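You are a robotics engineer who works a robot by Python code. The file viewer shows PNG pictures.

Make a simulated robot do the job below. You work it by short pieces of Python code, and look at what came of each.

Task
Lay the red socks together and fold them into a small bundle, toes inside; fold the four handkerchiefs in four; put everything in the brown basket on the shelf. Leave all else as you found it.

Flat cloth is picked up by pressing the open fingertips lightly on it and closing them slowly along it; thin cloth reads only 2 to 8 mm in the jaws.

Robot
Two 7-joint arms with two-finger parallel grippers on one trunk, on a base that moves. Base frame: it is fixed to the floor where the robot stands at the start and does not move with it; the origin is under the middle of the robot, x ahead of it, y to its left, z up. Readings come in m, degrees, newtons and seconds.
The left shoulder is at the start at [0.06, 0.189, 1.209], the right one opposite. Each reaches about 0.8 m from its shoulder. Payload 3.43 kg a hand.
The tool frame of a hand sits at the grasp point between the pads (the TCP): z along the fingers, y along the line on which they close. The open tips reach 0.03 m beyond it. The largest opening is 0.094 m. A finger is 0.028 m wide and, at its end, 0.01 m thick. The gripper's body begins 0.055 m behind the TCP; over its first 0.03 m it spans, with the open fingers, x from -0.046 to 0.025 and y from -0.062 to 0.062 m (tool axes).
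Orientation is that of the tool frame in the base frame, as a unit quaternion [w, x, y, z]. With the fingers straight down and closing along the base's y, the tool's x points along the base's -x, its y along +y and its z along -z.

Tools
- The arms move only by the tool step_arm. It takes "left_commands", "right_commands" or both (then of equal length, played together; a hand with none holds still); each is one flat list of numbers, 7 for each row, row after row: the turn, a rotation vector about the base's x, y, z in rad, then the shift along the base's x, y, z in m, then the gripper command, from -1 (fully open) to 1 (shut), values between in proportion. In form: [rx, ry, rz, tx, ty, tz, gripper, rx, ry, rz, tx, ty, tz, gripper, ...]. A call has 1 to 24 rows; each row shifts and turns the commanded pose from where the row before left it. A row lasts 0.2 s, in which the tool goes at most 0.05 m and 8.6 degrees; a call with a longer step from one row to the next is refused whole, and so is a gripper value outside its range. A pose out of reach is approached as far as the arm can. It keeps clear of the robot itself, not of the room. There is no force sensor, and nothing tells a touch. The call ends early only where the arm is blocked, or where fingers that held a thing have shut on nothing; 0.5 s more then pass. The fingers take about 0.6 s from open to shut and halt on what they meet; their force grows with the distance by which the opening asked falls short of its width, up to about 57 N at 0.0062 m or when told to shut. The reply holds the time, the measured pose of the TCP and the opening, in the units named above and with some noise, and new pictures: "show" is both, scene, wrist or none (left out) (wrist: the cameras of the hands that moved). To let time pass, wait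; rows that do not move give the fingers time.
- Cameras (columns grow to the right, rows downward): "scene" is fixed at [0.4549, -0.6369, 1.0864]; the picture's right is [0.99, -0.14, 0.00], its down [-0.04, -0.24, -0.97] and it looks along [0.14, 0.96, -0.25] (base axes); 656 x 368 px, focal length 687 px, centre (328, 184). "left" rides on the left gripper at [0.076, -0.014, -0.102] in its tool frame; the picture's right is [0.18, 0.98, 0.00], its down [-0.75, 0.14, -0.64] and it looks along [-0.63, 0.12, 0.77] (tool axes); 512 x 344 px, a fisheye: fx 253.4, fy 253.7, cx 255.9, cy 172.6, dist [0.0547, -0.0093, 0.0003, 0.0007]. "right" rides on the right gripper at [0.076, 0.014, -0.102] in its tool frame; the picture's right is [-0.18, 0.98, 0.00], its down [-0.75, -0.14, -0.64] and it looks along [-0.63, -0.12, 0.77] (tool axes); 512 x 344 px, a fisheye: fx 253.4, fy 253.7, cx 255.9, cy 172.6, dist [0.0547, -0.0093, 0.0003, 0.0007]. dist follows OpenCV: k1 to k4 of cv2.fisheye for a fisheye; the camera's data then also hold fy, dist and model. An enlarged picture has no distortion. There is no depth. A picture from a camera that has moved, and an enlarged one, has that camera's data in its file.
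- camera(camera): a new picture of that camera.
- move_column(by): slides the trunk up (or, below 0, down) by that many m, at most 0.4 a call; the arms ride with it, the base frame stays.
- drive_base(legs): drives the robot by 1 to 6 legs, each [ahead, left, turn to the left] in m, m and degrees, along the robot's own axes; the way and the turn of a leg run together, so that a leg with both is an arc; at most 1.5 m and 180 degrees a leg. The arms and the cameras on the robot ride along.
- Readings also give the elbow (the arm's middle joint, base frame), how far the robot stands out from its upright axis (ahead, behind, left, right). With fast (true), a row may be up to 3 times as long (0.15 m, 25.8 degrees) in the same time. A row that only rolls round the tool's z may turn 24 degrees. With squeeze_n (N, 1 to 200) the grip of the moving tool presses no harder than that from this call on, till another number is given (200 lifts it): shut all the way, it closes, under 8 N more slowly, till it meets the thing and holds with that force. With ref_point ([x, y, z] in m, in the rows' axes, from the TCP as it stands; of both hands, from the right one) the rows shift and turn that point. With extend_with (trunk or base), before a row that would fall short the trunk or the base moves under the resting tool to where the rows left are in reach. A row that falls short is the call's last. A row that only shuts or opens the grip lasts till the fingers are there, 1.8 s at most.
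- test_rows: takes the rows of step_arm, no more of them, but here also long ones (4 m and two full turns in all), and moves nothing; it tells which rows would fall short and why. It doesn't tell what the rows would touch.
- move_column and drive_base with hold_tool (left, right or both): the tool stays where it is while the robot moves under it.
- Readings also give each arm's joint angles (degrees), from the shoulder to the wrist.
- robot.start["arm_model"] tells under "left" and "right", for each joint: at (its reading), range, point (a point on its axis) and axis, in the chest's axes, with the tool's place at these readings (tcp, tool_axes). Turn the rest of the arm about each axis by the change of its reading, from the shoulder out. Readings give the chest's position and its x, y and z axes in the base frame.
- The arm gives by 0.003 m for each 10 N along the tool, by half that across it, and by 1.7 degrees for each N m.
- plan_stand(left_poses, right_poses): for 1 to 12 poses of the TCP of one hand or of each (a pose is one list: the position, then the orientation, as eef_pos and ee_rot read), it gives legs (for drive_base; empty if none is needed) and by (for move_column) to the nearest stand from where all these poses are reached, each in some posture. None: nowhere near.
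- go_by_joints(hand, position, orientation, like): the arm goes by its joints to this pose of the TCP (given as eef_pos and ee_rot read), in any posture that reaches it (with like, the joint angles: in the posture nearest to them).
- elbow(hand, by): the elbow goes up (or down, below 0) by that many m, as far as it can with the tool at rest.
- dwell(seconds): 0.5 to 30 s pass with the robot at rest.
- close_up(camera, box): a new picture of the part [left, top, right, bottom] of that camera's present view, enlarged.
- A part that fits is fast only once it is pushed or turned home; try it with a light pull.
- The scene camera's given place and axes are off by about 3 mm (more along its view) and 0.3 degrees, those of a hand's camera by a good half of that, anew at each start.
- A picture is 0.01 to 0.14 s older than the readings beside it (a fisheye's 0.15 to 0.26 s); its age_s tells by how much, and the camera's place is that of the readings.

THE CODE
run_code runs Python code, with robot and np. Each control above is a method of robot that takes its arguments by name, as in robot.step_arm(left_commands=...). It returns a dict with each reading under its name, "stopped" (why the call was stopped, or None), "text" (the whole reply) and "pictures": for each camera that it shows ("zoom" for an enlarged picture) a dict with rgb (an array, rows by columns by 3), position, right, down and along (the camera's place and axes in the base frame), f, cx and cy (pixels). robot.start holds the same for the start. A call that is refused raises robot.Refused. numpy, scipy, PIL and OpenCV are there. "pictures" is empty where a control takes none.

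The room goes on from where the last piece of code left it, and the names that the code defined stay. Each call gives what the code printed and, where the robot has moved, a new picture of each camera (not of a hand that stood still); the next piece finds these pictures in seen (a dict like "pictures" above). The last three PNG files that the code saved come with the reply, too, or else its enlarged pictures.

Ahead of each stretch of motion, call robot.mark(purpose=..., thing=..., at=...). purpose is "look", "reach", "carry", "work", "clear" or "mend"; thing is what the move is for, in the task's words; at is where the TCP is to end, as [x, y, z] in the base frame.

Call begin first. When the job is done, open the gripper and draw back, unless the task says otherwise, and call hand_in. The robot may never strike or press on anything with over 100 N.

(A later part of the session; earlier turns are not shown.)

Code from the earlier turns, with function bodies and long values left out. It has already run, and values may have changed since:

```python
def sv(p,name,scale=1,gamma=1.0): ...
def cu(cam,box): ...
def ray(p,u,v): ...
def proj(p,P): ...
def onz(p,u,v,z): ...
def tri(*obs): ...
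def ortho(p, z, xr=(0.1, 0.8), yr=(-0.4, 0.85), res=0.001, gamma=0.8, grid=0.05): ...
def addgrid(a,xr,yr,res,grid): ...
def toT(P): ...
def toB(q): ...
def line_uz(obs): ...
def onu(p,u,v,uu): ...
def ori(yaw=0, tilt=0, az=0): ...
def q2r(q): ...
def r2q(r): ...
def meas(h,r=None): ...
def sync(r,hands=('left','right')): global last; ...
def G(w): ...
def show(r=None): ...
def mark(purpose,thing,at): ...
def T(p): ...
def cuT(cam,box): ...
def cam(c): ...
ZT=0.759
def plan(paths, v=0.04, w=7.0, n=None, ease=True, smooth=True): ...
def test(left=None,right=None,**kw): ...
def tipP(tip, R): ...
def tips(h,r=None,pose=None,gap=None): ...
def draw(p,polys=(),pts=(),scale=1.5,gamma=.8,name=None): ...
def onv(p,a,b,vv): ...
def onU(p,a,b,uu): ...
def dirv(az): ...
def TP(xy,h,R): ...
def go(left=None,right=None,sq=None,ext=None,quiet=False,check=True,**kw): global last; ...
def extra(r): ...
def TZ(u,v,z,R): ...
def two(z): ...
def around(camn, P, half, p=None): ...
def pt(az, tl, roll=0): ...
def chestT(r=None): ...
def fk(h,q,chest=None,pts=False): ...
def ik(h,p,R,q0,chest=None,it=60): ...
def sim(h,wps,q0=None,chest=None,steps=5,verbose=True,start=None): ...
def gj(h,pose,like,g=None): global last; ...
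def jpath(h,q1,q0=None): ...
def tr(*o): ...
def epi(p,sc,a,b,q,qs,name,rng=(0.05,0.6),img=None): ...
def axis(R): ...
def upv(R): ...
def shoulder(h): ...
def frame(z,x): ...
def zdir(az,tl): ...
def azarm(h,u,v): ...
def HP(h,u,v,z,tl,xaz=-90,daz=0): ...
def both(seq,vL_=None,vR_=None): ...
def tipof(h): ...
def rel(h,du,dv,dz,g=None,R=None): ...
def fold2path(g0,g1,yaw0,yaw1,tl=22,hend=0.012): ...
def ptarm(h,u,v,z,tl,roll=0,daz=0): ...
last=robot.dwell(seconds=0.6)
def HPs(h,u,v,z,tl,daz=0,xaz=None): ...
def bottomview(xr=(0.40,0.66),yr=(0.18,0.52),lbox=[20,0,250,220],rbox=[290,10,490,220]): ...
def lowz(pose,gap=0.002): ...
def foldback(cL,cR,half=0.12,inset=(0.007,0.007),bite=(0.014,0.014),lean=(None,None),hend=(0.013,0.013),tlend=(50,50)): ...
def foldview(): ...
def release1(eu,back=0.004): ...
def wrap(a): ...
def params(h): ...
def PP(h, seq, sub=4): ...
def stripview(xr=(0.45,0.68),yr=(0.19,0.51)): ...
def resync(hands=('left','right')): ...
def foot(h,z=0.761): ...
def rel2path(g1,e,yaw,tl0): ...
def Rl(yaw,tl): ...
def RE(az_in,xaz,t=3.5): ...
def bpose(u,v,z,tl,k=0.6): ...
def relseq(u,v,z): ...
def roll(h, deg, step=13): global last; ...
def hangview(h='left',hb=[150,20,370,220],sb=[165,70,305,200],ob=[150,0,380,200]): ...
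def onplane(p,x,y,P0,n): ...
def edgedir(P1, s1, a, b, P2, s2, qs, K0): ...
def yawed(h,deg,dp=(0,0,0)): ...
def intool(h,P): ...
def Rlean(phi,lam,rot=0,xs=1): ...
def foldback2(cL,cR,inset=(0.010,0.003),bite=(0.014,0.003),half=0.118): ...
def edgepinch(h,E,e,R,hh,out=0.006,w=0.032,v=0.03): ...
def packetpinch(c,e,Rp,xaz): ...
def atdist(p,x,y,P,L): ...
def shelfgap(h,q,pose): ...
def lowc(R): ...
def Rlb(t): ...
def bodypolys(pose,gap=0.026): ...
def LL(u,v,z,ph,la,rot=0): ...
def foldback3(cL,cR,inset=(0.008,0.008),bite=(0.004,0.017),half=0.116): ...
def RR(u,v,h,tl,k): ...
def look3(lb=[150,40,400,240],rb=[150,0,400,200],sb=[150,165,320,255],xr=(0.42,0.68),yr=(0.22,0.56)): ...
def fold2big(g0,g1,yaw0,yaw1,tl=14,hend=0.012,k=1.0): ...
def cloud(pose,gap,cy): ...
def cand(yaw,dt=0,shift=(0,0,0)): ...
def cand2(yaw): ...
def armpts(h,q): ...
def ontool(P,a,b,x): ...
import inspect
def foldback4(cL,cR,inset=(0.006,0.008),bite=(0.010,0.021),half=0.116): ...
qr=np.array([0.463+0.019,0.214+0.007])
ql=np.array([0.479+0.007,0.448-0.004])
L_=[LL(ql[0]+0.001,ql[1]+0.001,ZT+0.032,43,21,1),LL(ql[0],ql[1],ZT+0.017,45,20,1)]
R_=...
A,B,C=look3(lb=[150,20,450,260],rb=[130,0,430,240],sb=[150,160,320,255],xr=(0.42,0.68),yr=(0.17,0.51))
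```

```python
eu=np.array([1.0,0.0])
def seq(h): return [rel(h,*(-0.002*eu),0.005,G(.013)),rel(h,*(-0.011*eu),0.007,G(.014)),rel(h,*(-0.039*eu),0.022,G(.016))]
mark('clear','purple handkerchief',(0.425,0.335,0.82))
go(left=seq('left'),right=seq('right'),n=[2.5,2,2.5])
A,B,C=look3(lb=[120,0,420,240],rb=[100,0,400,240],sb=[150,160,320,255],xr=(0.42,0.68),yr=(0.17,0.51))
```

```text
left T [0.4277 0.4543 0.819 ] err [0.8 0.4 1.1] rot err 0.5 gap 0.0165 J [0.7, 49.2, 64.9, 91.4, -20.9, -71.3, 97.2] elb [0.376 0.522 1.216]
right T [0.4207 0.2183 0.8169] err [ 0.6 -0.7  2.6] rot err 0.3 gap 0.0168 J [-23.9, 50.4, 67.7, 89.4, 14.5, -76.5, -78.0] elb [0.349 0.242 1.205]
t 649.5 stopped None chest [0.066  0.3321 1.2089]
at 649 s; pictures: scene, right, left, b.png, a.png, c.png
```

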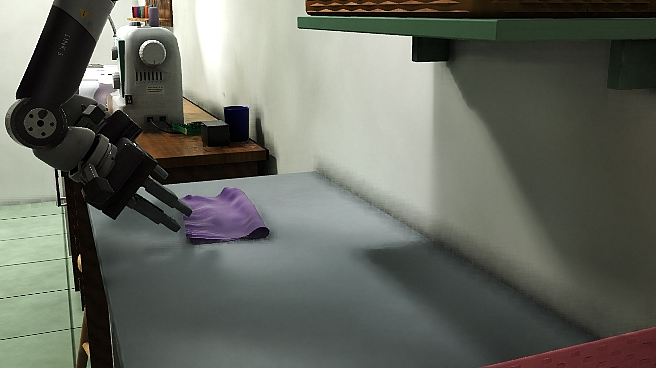

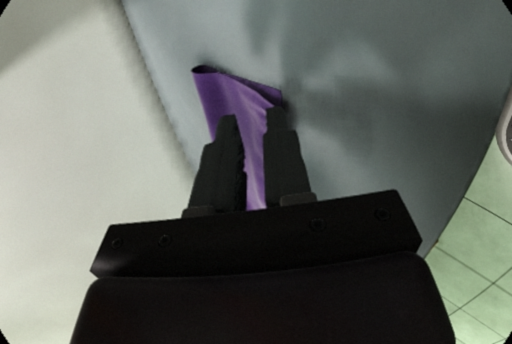

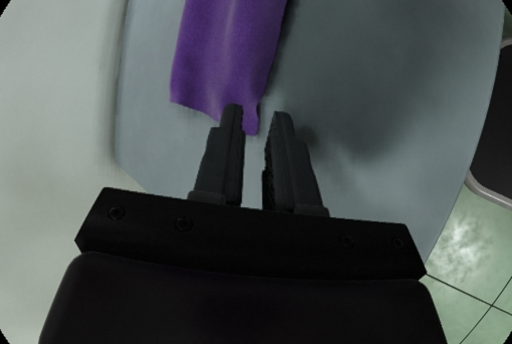

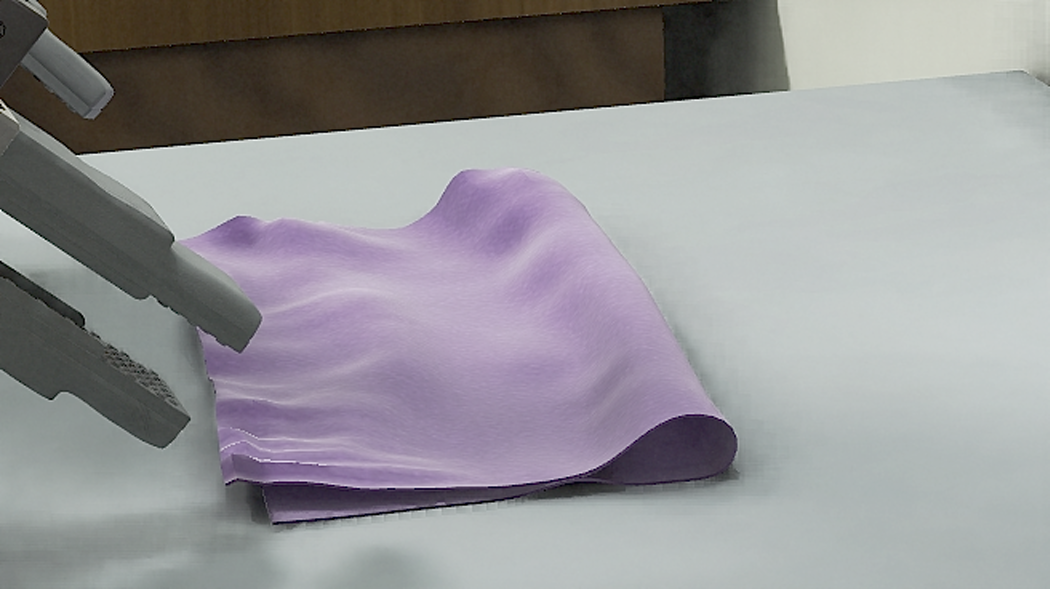

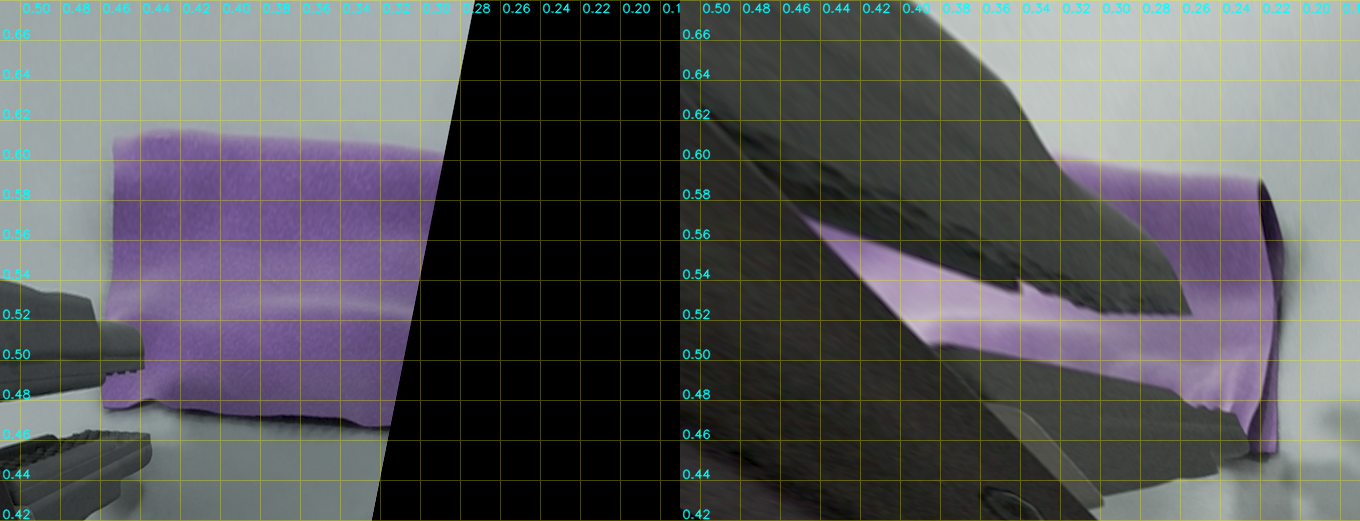

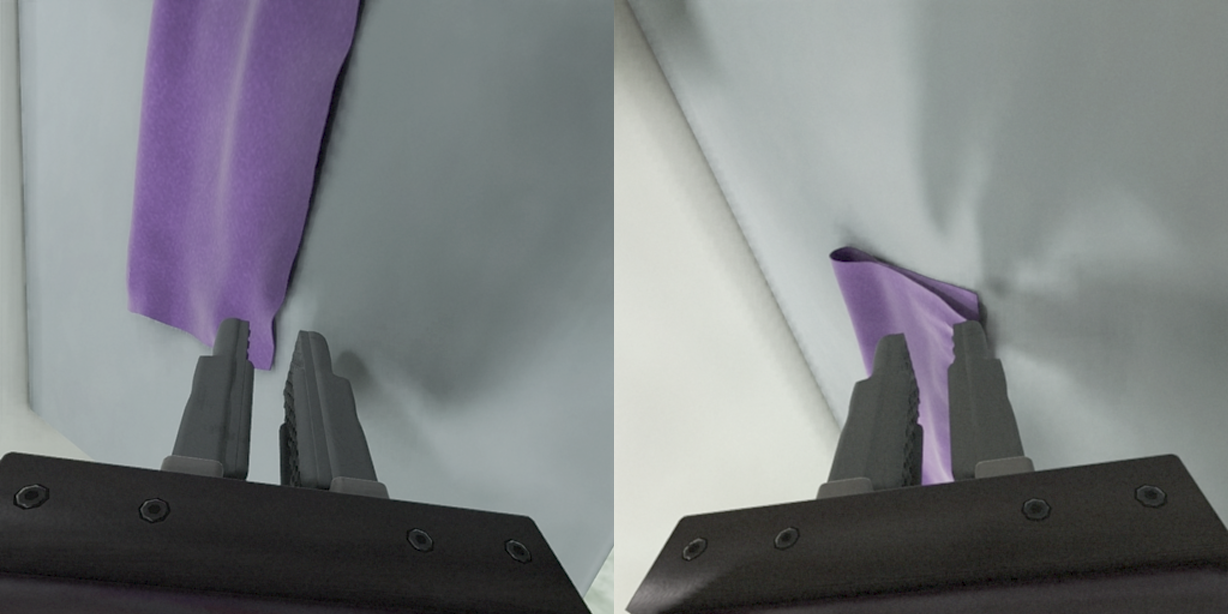

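```python
print(params('left'),params('right'))
u,v,yaw0=0.533,0.447,-3
L_=PP('left',[(u-0.055,v-0.005,0.83,40,235,0,G(.025)),(u-0.02,v,0.845,22,200,0,G(.032)),(u,v,0.84,0,180+yaw0,0,G(.034))])
R_=PP('right',[(0.445,0.18,0.83,45,-100,0,G(.02)),(0.45,0.10,0.87,40,-135,0,G(.03)),(0.45,0.02,0.895,36,-175,0,G(.042))])
t=test(L_,R_,v=0.035)
```

```text
[np.float64(0.44700000000000006), np.float64(0.444), np.float64(0.7980000000000002), np.float64(48.358856732090196), np.float64(-89.00000000000001), np.float64(-12.88762055060468), 0.6595744680851063] [np.float64(0.4430000000000001), np.float64(0.221), np.float64(0.7950000000000002), np.float64(50.0), np.float64(-90.0), np.float64(-8.808176078267593), 0.6595744680851063]
N 18 every row is in reach
at 649 s; pictures: scene
```

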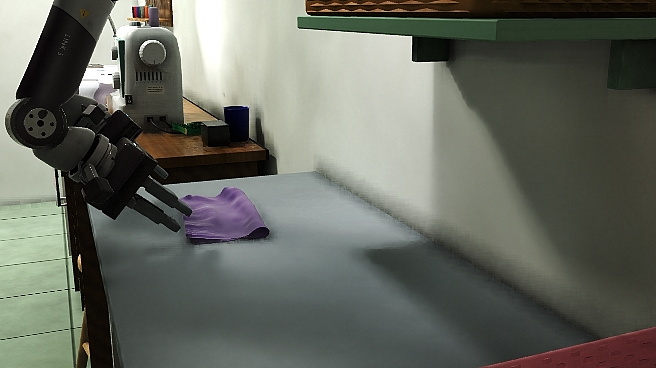

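```python
mark('reach','purple handkerchief',(u,v,0.87))
go(left=L_,right=R_,v=0.035)
C=cuT('left',[0,0,330,190]);B=cuT('scene',[150,160,320,255]);draw(B,name='b.png',gamma=.55,scale=1.6)
sv(ortho(C,.766,(0.42,0.66),(0.17,0.51),0.0004,gamma=.55,grid=.02),'a.png');draw(C,name='c.png',gamma=.5,scale=1.6)
```

```text
left T [0.5336 0.4458 0.8712] err [ 0.6 -1.2  1.2] rot err 0.3 gap 0.0323 J [-10.2, 48.0, 30.5, 79.8, -0.6, 21.6, 8.1] elb [0.401 0.469 1.316]
right T [0.4336 0.0251 0.9225] err [ 0.1 -1.1  3.2] rot err 0.3 gap 0.0408 J [20.9, 23.3, 52.9, 114.5, -0.7, -46.7, -30.5] elb [0.334 0.062 1.362]
t 654.0 stopped None chest [0.0666 0.3308 1.2114]
at 654 s; pictures: scene, right, left, b.png, a.png, c.png
```

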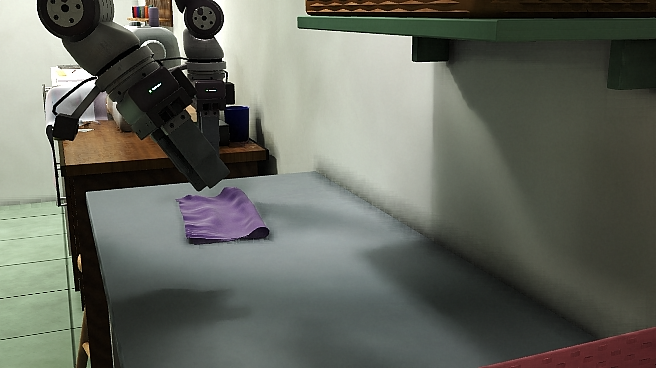

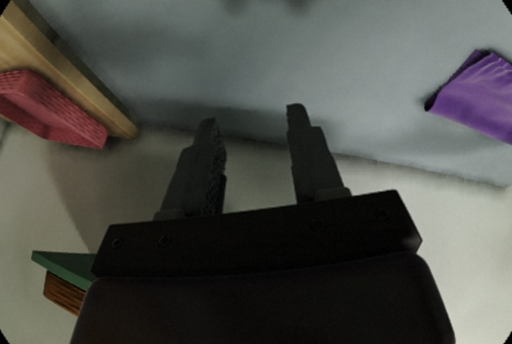

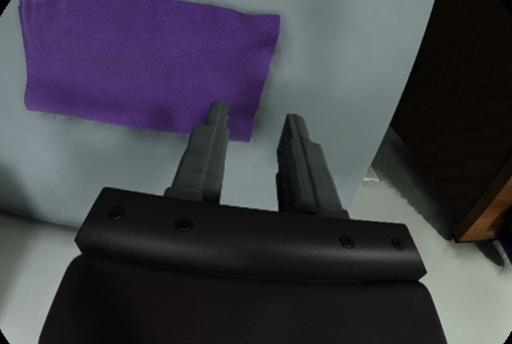

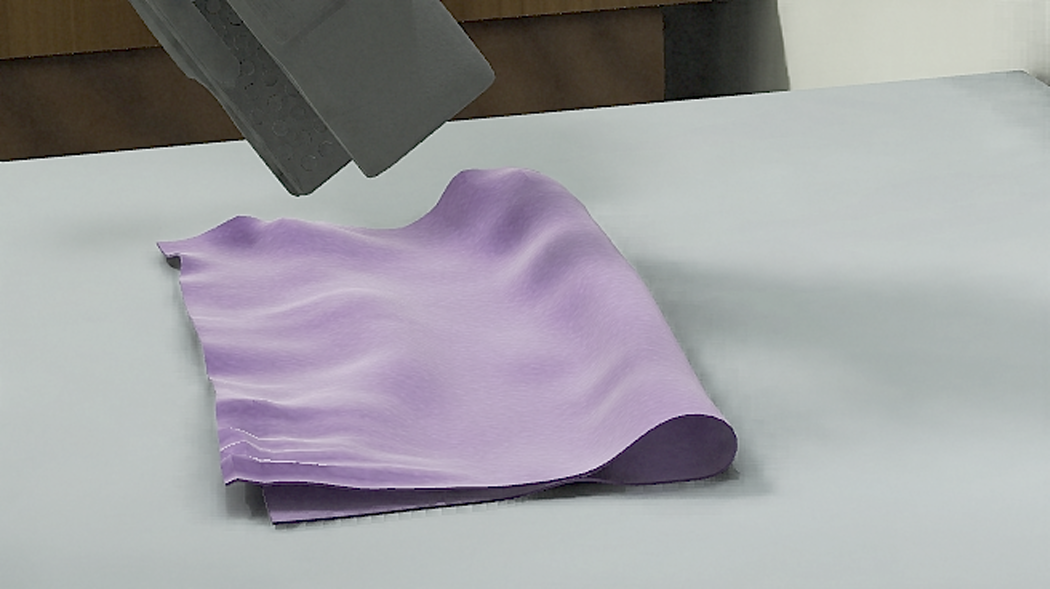

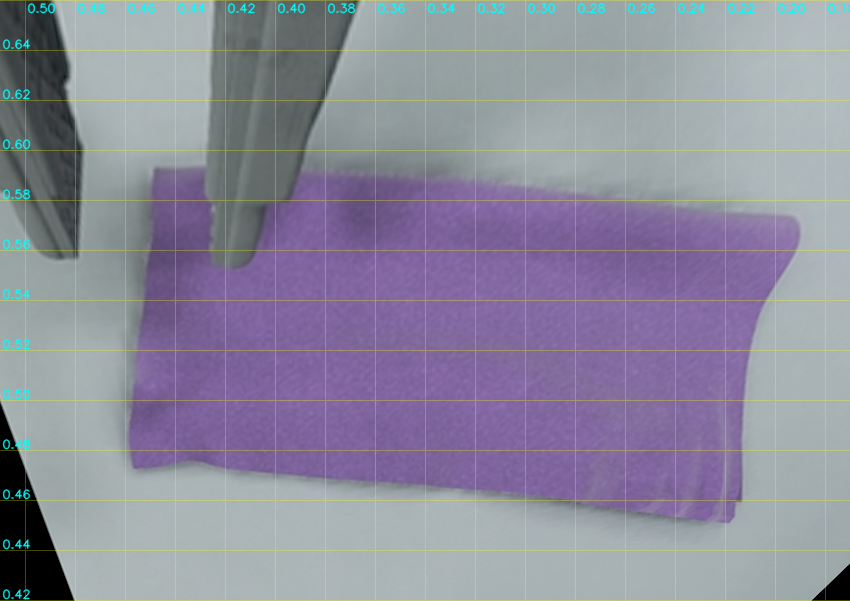

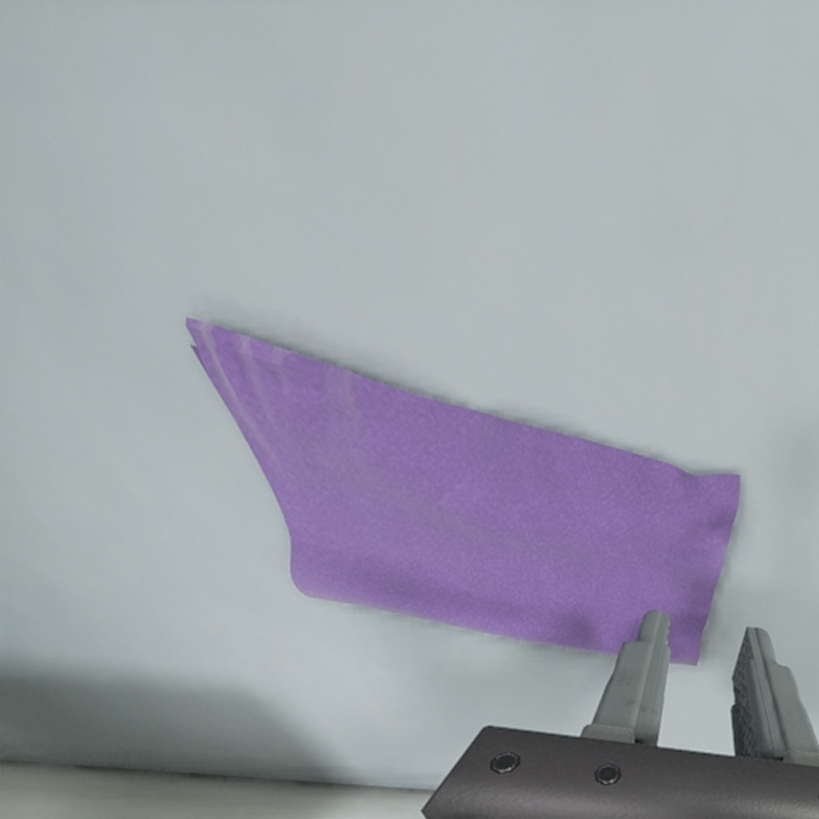

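```python
yaw0=-4;yaw1=-4.5
Emid=np.array([0.533,0.454]);e1=np.array(dirv(-90+yaw1))
mark('reach','purple handkerchief',(0.531,0.43,0.79))
g0=edgepinch('left',Emid,np.array(dirv(-90+yaw0)),Rl(yaw0,3.5),-0.002,out=0.006,w=0.034)
g1=np.array([0.511,0.212])-0.036*e1
f2=fold2big(g0,g1,yaw0,yaw1)
show()
print(g0,g1)
q=np.array(last['left_joint angles'])
for w_ in f2:
    ok,q=sim('left',[w_],q0=q,verbose=False);print(ok,q.round(0),shelfgap('left',q,w_))
mark('work','purple handkerchief',(g1[0],g1[1],0.80))
go(left=f2[:1],v=0.015)
C=cuT('left',[120,0,400,200]);B=cuT('scene',[150,140,320,255]);draw(B,name='b.png',gamma=.55,scale=1.6)
A=cuT('right',[380,20,512,160])
sv(np.hstack([draw(C,gamma=.5,scale=1.2)[:600],draw(A,gamma=.5,scale=1.2)[:600]]),'c.png')
```

```text
left T [0.5324 0.4299 0.7938] err [1.1 0.  1.9] rot err 0.5 gap 0.002 J [-10.8, 61.4, 31.0, 69.6, 10.5, 17.4, -2.9] elb [0.416 0.464 1.246]
right T [0.4341 0.0254 0.9219] err [ 0.7 -0.8  2.6] rot err 0.2 gap 0.0408 J [20.8, 23.4, 52.9, 114.3, -0.6, -46.7, -30.5] elb [0.335 0.062 1.361]
t 658.6 stopped None chest [0.0665 0.3308 1.2113]
[0.5312 0.4281] [0.5138 0.2479]
True [-14.  56.  30.  74.  -2.  20.  12.] 0.298
True [-20.  51.  29.  76.  -9.  25.  25.] 0.254
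True [-28.  52.  26.  73. -14.  33.  36.] 0.192
True [-36.  61.  22.  63. -16.  41.  44.] 0.138
True [-39.  73.  18.  53. -16.  46.  47.] 0.116
True [-40.  80.  15.  47. -15.  47.  47.] 0.124
left T [0.5317 0.4188 0.8304] err [1.4 0.1 1.2] rot err 0.2 gap 0.002 J [-14.2, 55.9, 29.7, 74.3, -2.1, 20.2, 12.5] elb [0.408 0.448 1.279]
right T [0.4343 0.0253 0.9218] err [ 0.8 -0.9  2.5] rot err 0.2 gap 0.0408 J [20.8, 23.4, 52.9, 114.3, -0.5, -46.7, -30.5] elb [0.335 0.062 1.361]
t 659.7 stopped None chest [0.0666 0.3308 1.2113]
at 660 s; pictures: scene, left, b.png, c.png
```

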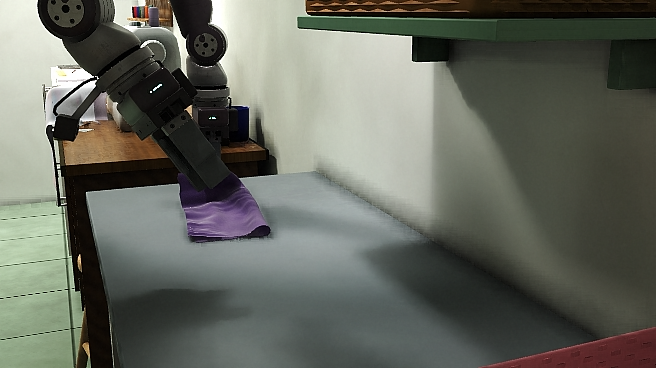

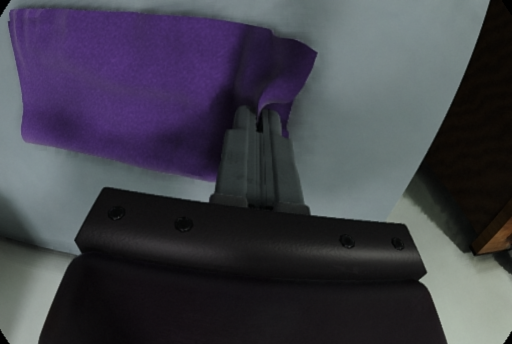

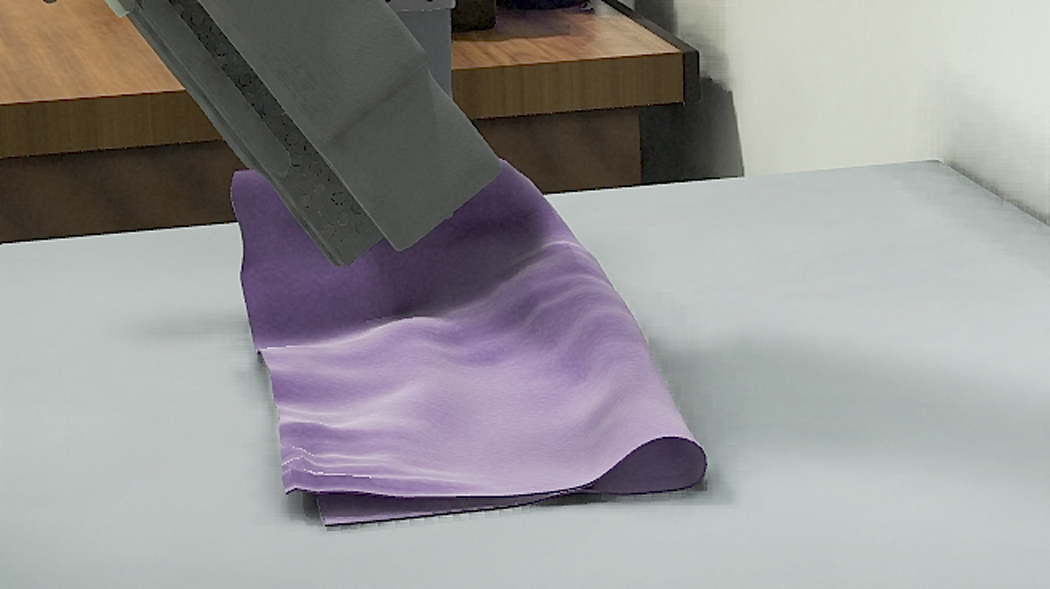

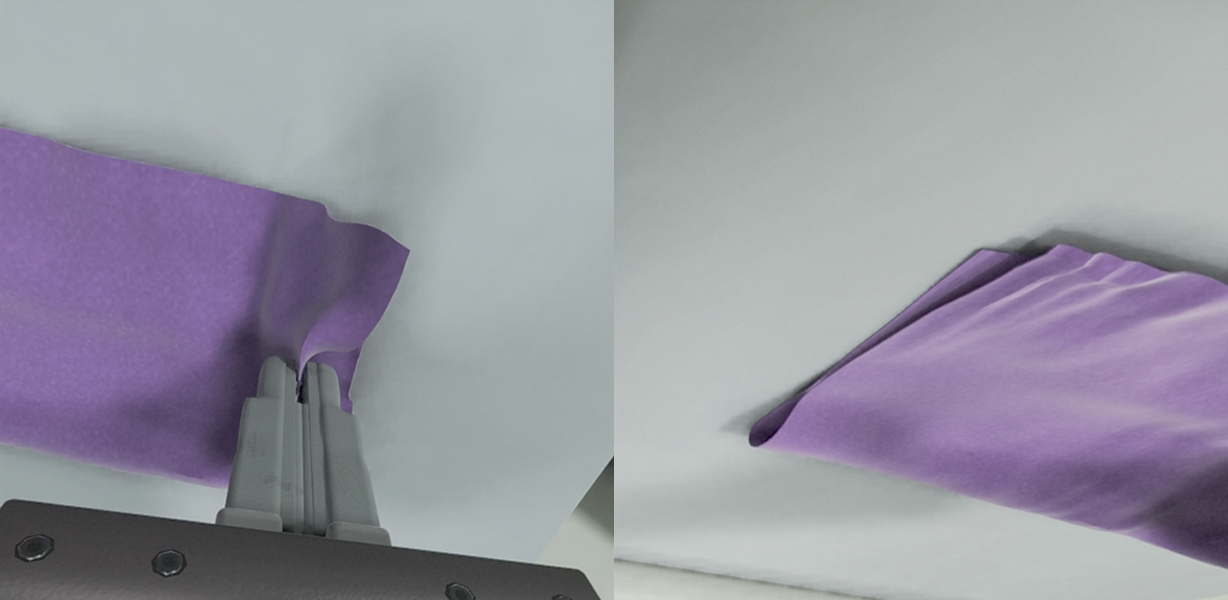

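```python
C=cuT('left',[215,25,335,160]);B=cuT('scene',[165,160,245,220]);draw(B,name='b.png',gamma=.5,scale=1.6)
draw(C,gamma=.5,scale=1.6,name='c.png')
sv(ortho(C,.763,(0.44,0.62),(0.36,0.52),0.00025,gamma=.5,grid=.02),'a.png')
```

```text
at 660 s; pictures: b.png, c.png, a.png
```

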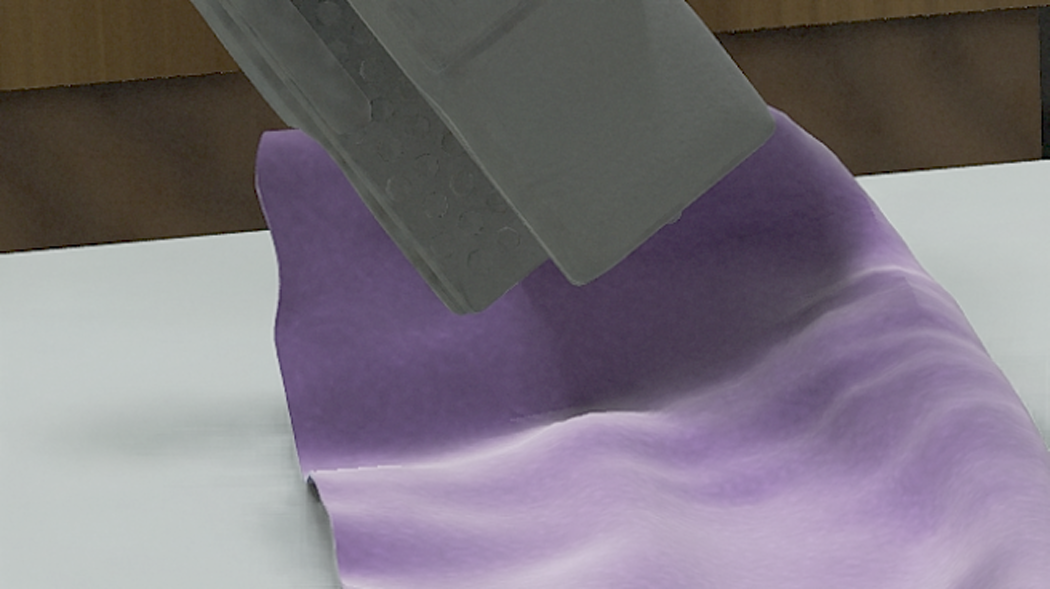

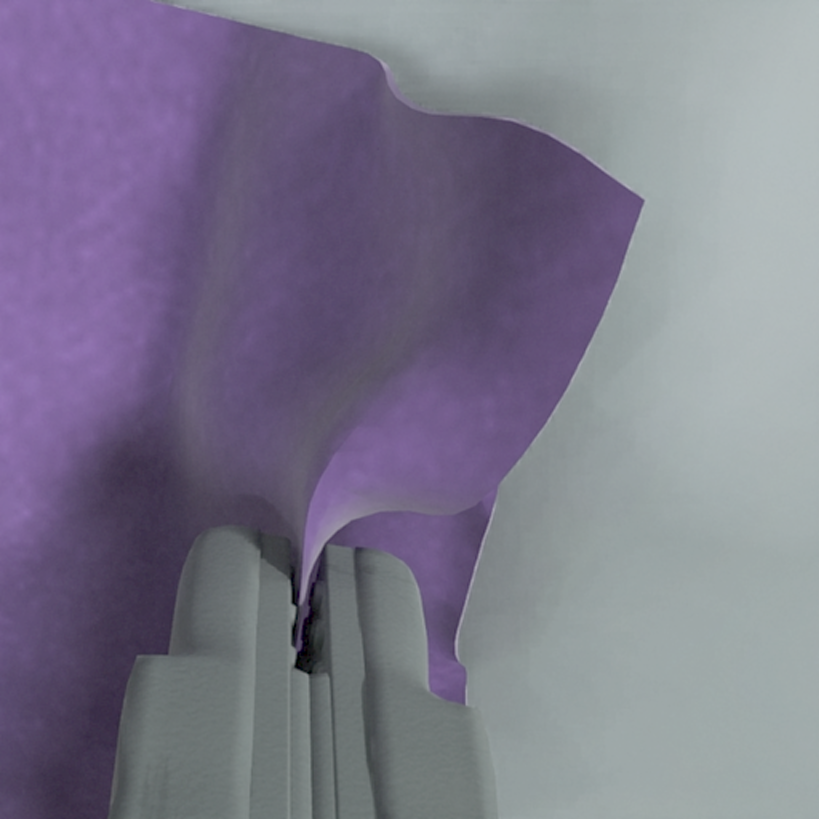

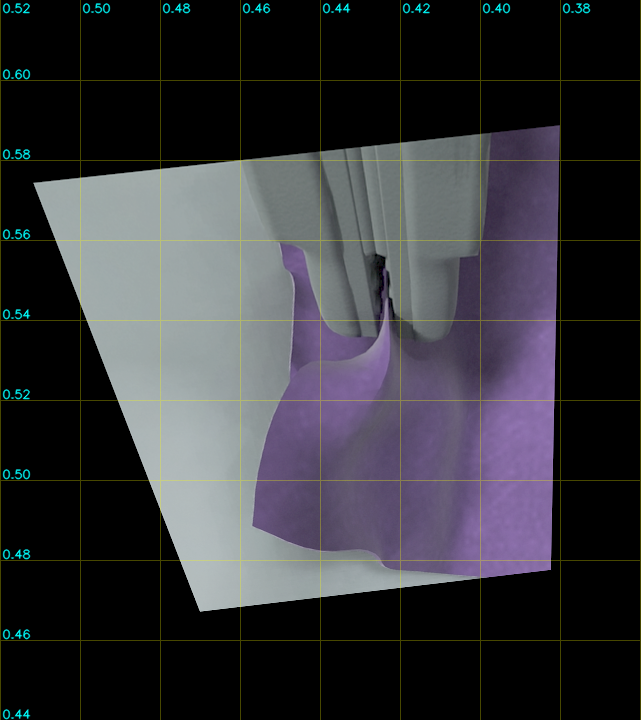

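```python
e0=np.array(dirv(-90+yaw0));R2=Rl(yaw0,2.0)
mark('mend','purple handkerchief',(0.532,0.436,0.805))
go(left=[(TP(g0+0.001*e0,0.022,R2),R2,1),(TP(g0-0.002*e0,0.011,R2),R2,1),(TP(g0-0.008*e0,0.013,R2),R2,G(.024)),(TP(g0-0.009*e0,0.026,R2),R2,G(.050))],n=[2,2,2.5,2.5])
C=cuT('left',[130,0,380,180]);B=cuT('scene',[150,150,320,255]);draw(B,name='b.png',gamma=.5,scale=1.6)
draw(C,gamma=.5,scale=1.6,name='c.png')
sv(ortho(C,.763,(0.44,0.62),(0.34,0.52),0.00025,gamma=.5,grid=.02),'a.png')
```

```text
left T [0.5325 0.4382 0.816 ] err [0.6 0.1 1. ] rot err 0.5 gap 0.05 J [-10.4, 57.5, 30.6, 73.4, 5.1, 18.0, 1.9] elb [0.413 0.466 1.268]
right T [0.4342 0.0255 0.9218] err [ 0.7 -0.7  2.5] rot err 0.2 gap 0.0408 J [20.8, 23.4, 53.0, 114.3, -0.6, -46.7, -30.5] elb [0.335 0.062 1.361]
t 661.8 stopped None chest [0.0665 0.3309 1.2113]
at 662 s; pictures: scene, left, b.png, c.png, a.png
```

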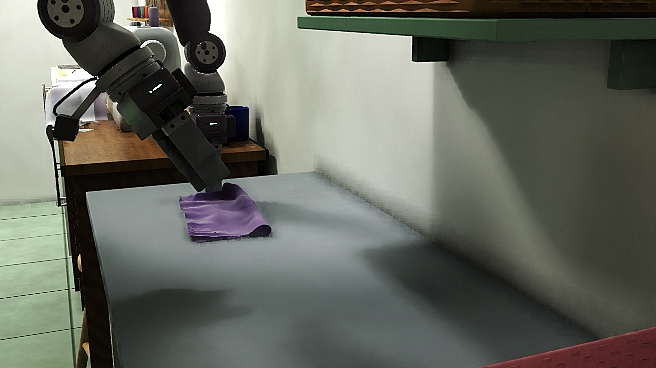

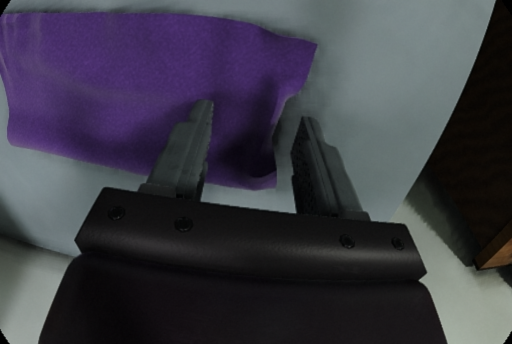

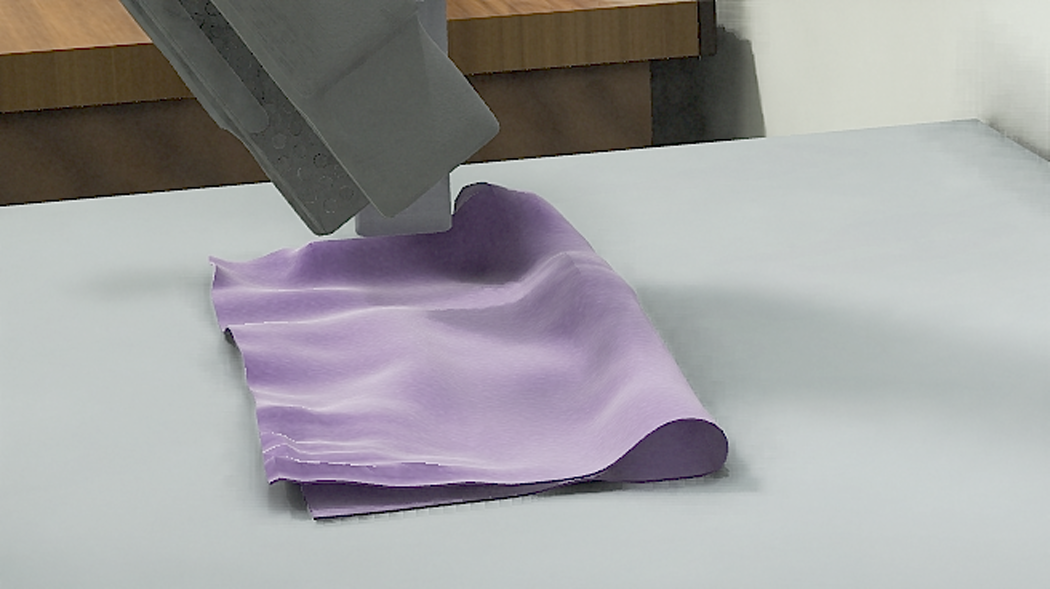

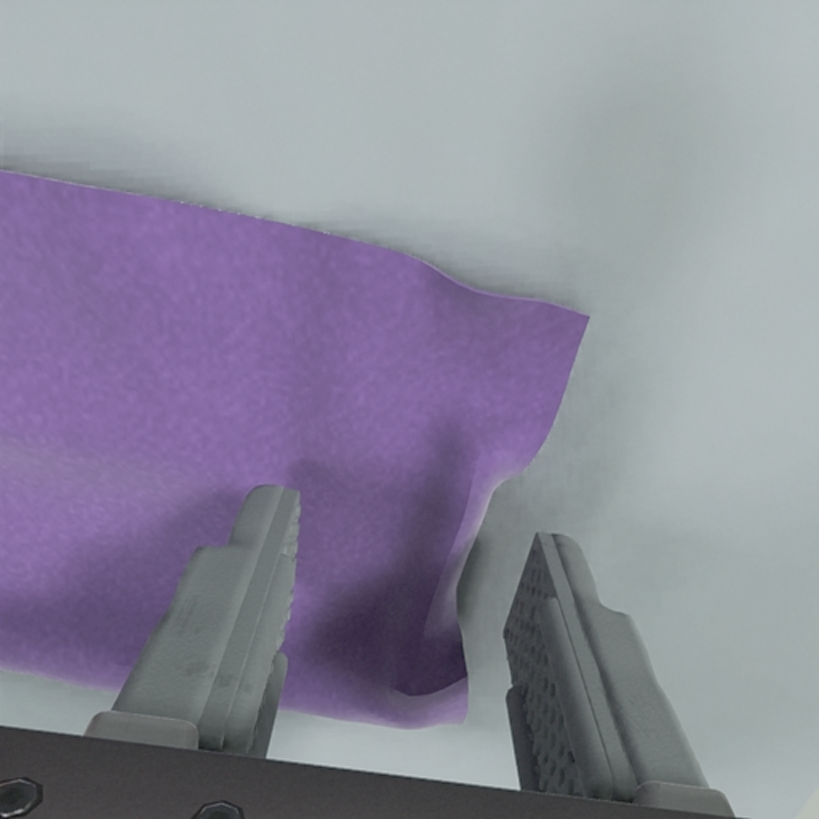

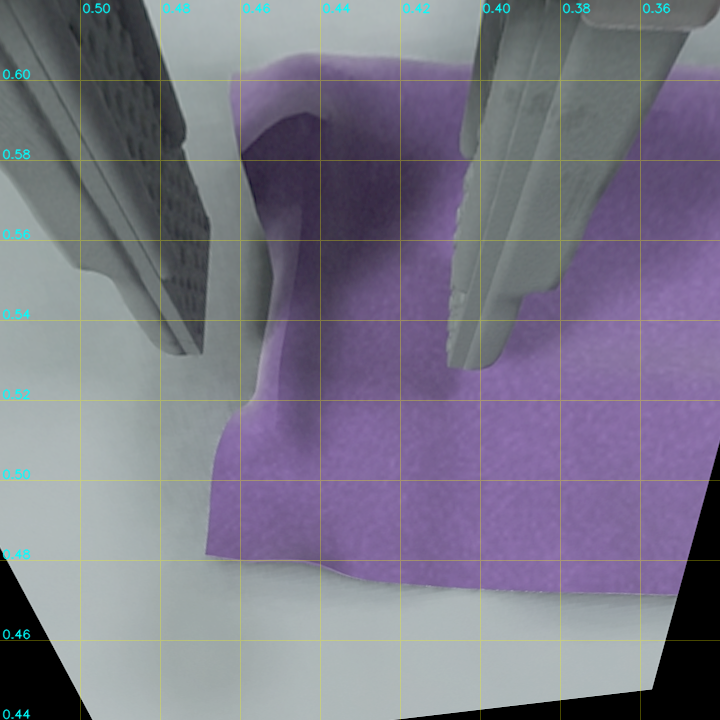

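```python
R2=Rl(yaw0,1.7);c=np.array([0.5318,0.436]);w=0.05
mark('reach','purple handkerchief',(0.531,0.415,0.79))
go(left=[(TP(c,-0.0025,R2),R2,G(w))],v=0.011)
p_,R_m=meas('left')[:2];print('tool z',axis(R_m).round(4),'cmd',axis(R2).round(4))
go(left=[(TP(c+0.013*e0,-0.0025,R2),R2,G(.024))],n=[6],ease=False,smooth=False)
C=cuT('left',[160,20,350,170]);B=cuT('scene',[165,165,265,235]);draw(B,name='b.png',gamma=.5,scale=1.6)
draw(C,gamma=.45,scale=1.6,name='c.png')
```

```text
left T [0.5321 0.4368 0.792 ] err [ 0.3 -0.1  5.5] rot err 0.6 gap 0.05 J [-10.7, 62.4, 30.1, 69.7, 4.5, 17.4, 3.0] elb [0.417 0.465 1.244]
right T [0.4328 0.0252 0.9222] err [-0.7 -1.   2.9] rot err 0.3 gap 0.0408 J [20.8, 23.5, 53.0, 114.2, -0.5, -46.7, -30.5] elb [0.335 0.062 1.361]
t 662.9 stopped None chest [0.0648 0.3305 1.212 ]
tool z [ 0.0027 -0.0226 -0.9997] cmd [-0.0021 -0.0296 -0.9996]
left T [0.5337 0.4239 0.7922] err [ 2.7 -0.   5.7] rot err 0.5 gap 0.0222 J [-12.3, 62.7, 29.7, 69.3, 5.0, 17.8, 3.9] elb [0.416 0.456 1.244]
right T [0.4338 0.0255 0.9219] err [ 0.3 -0.7  2.6] rot err 0.2 gap 0.0408 J [20.7, 23.5, 52.9, 114.2, -0.5, -46.6, -30.5] elb [0.335 0.062 1.361]
t 664.5 stopped None chest [0.0654 0.3309 1.2116]
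at 665 s; pictures: scene, left, b.png, c.png
```

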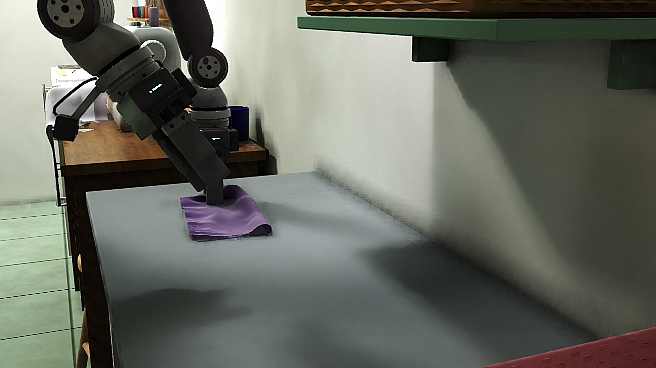

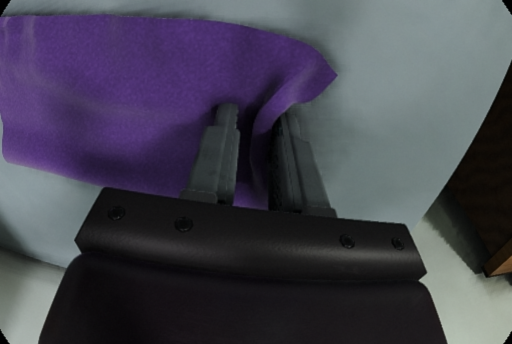

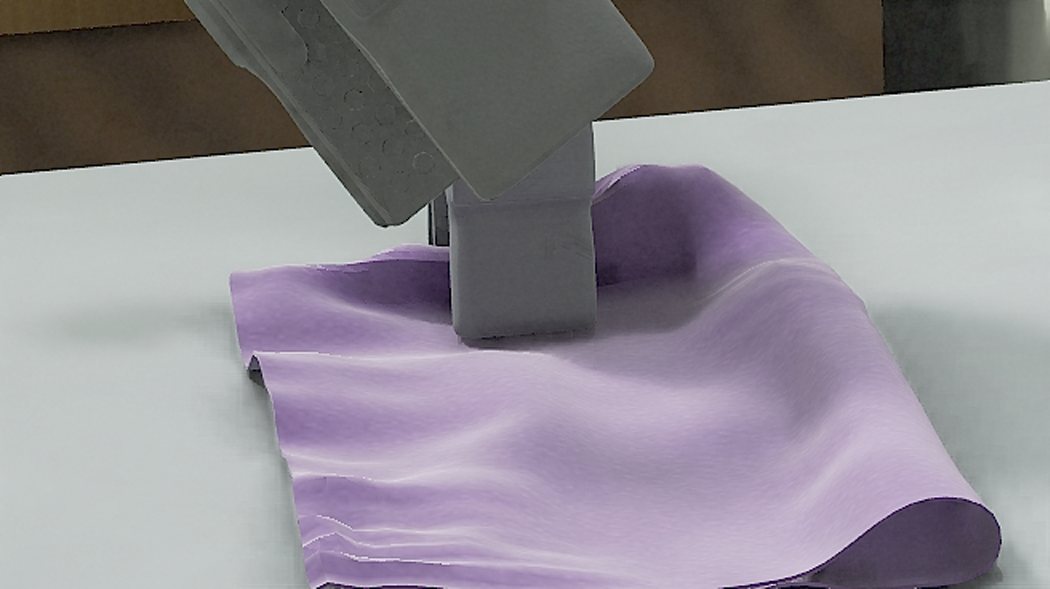

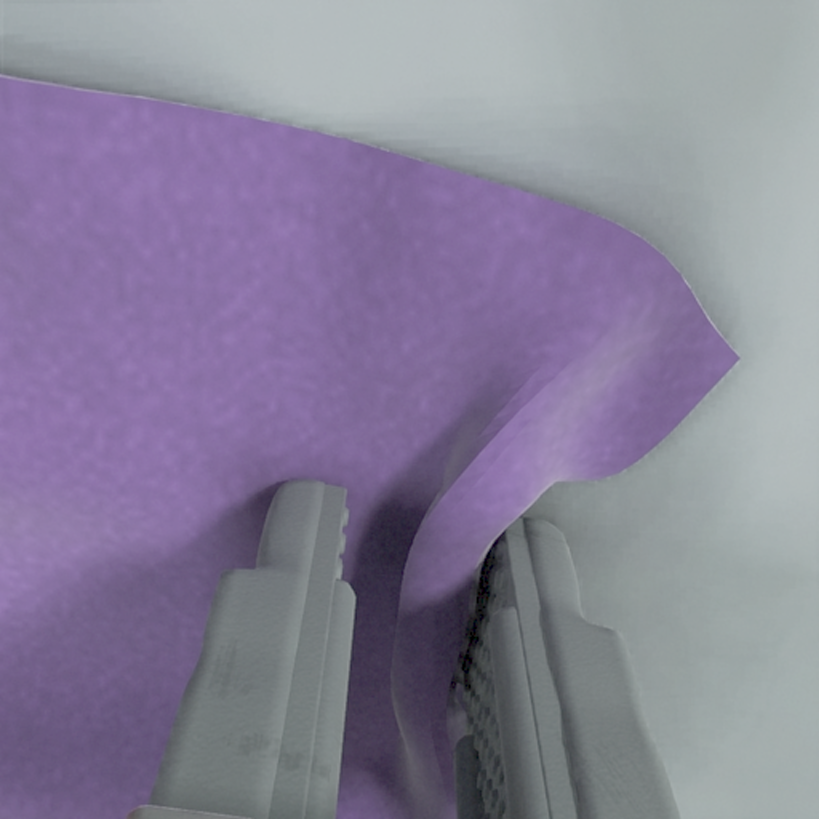

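```python
g0=c+0.0235*e0
go(left=[(TP(g0-0.0008*e0,-0.002,R2),R2,1),(TP(g0-0.0003*e0,-0.0015,R2),R2,1),(TP(g0,0.003,R2),R2,1)],n=[4,2,1],ease=False,smooth=False)
g1=np.array([0.513,0.212])-0.046*e1
f2=fold2big(g0,g1,yaw0,yaw1)
mark('work','purple handkerchief',(g1[0],g1[1],0.80))
go(left=f2[:1],v=0.015)
C=cuT('left',[160,0,360,170]);B=cuT('scene',[150,140,320,255]);draw(B,name='b.png',gamma=.5,scale=1.6)
draw(C,gamma=.45,scale=1.6,name='c.png')
```

```text
left T [0.5317 0.4134 0.7929] err [ 1.5 -0.   0.9] rot err 0.3 gap 0.0083 J [-13.8, 62.5, 29.6, 69.4, 4.8, 18.0, 5.6] elb [0.415 0.449 1.245]
right T [0.4343 0.0253 0.9219] err [ 0.8 -0.9  2.6] rot err 0.2 gap 0.0408 J [20.8, 23.4, 52.9, 114.4, -0.5, -46.6, -30.5] elb [0.335 0.062 1.361]
t 666.3 stopped None chest [0.0668 0.3308 1.2113]
left T [0.5305 0.4048 0.8251] err [1.  0.3 1. ] rot err 0.5 gap 0.008 J [-16.2, 57.3, 29.2, 73.1, -3.1, 20.6, 15.5] elb [0.407 0.437 1.273]
right T [0.434  0.0253 0.9219] err [ 0.5 -0.9  2.6] rot err 0.2 gap 0.0408 J [20.8, 23.4, 52.9, 114.3, -0.6, -46.7, -30.5] elb [0.335 0.062 1.361]
t 667.4 stopped None chest [0.0666 0.3307 1.2115]
at 667 s; pictures: scene, left, b.png, c.png
```

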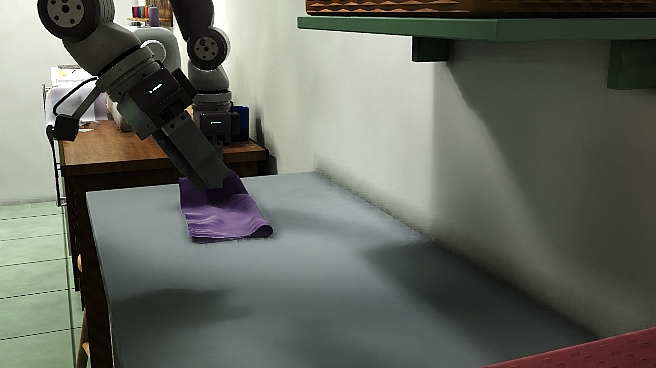

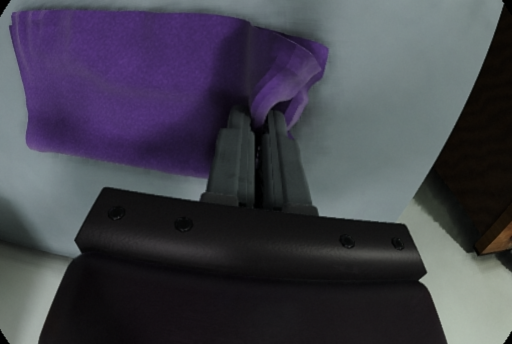

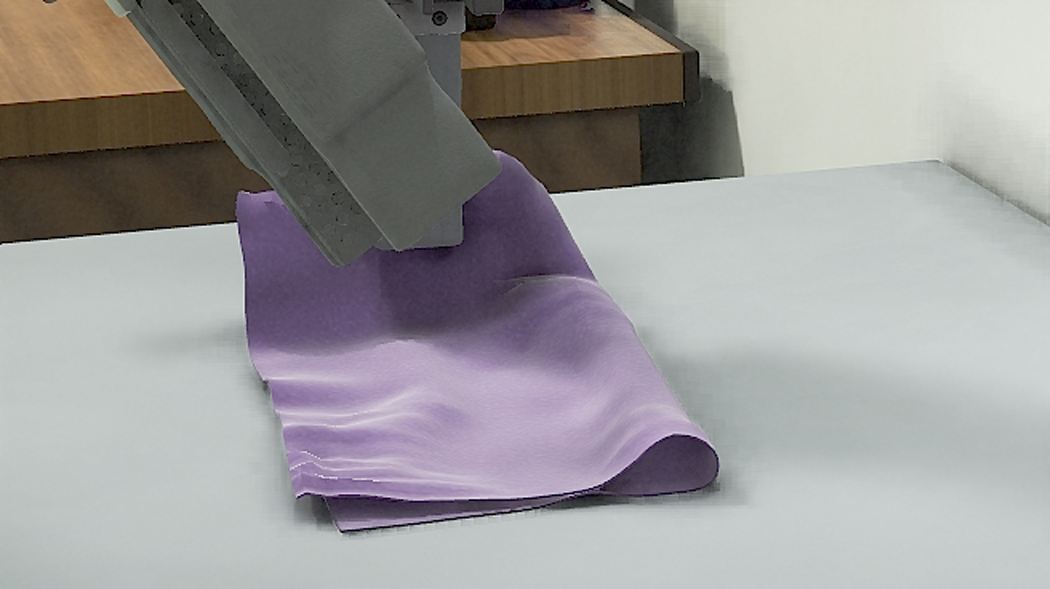

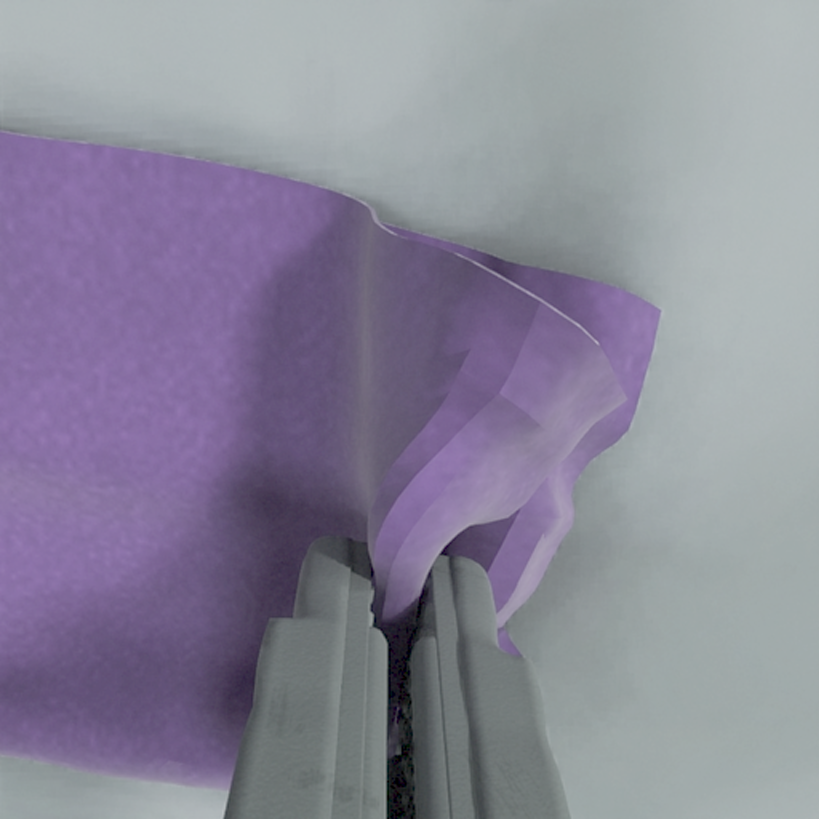

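```python
C=cuT('left',[235,20,345,150]);draw(C,gamma=.42,scale=1.6,name='c.png')
sv(ortho(C,.763,(0.44,0.62),(0.36,0.52),0.00025,gamma=.45,grid=.02),'a.png');show()
```

```text
left T [0.5305 0.4048 0.8251] err [1.  0.3 1. ] rot err 0.5 gap 0.008 J [-16.2, 57.3, 29.2, 73.1, -3.1, 20.6, 15.5] elb [0.407 0.437 1.273]
right T [0.434  0.0253 0.9219] err [ 0.5 -0.9  2.6] rot err 0.2 gap 0.0408 J [20.8, 23.4, 52.9, 114.3, -0.6, -46.7, -30.5] elb [0.335 0.062 1.361]
t 667.4 stopped None chest [0.0666 0.3307 1.2115]
at 667 s; pictures: c.png, a.png
```

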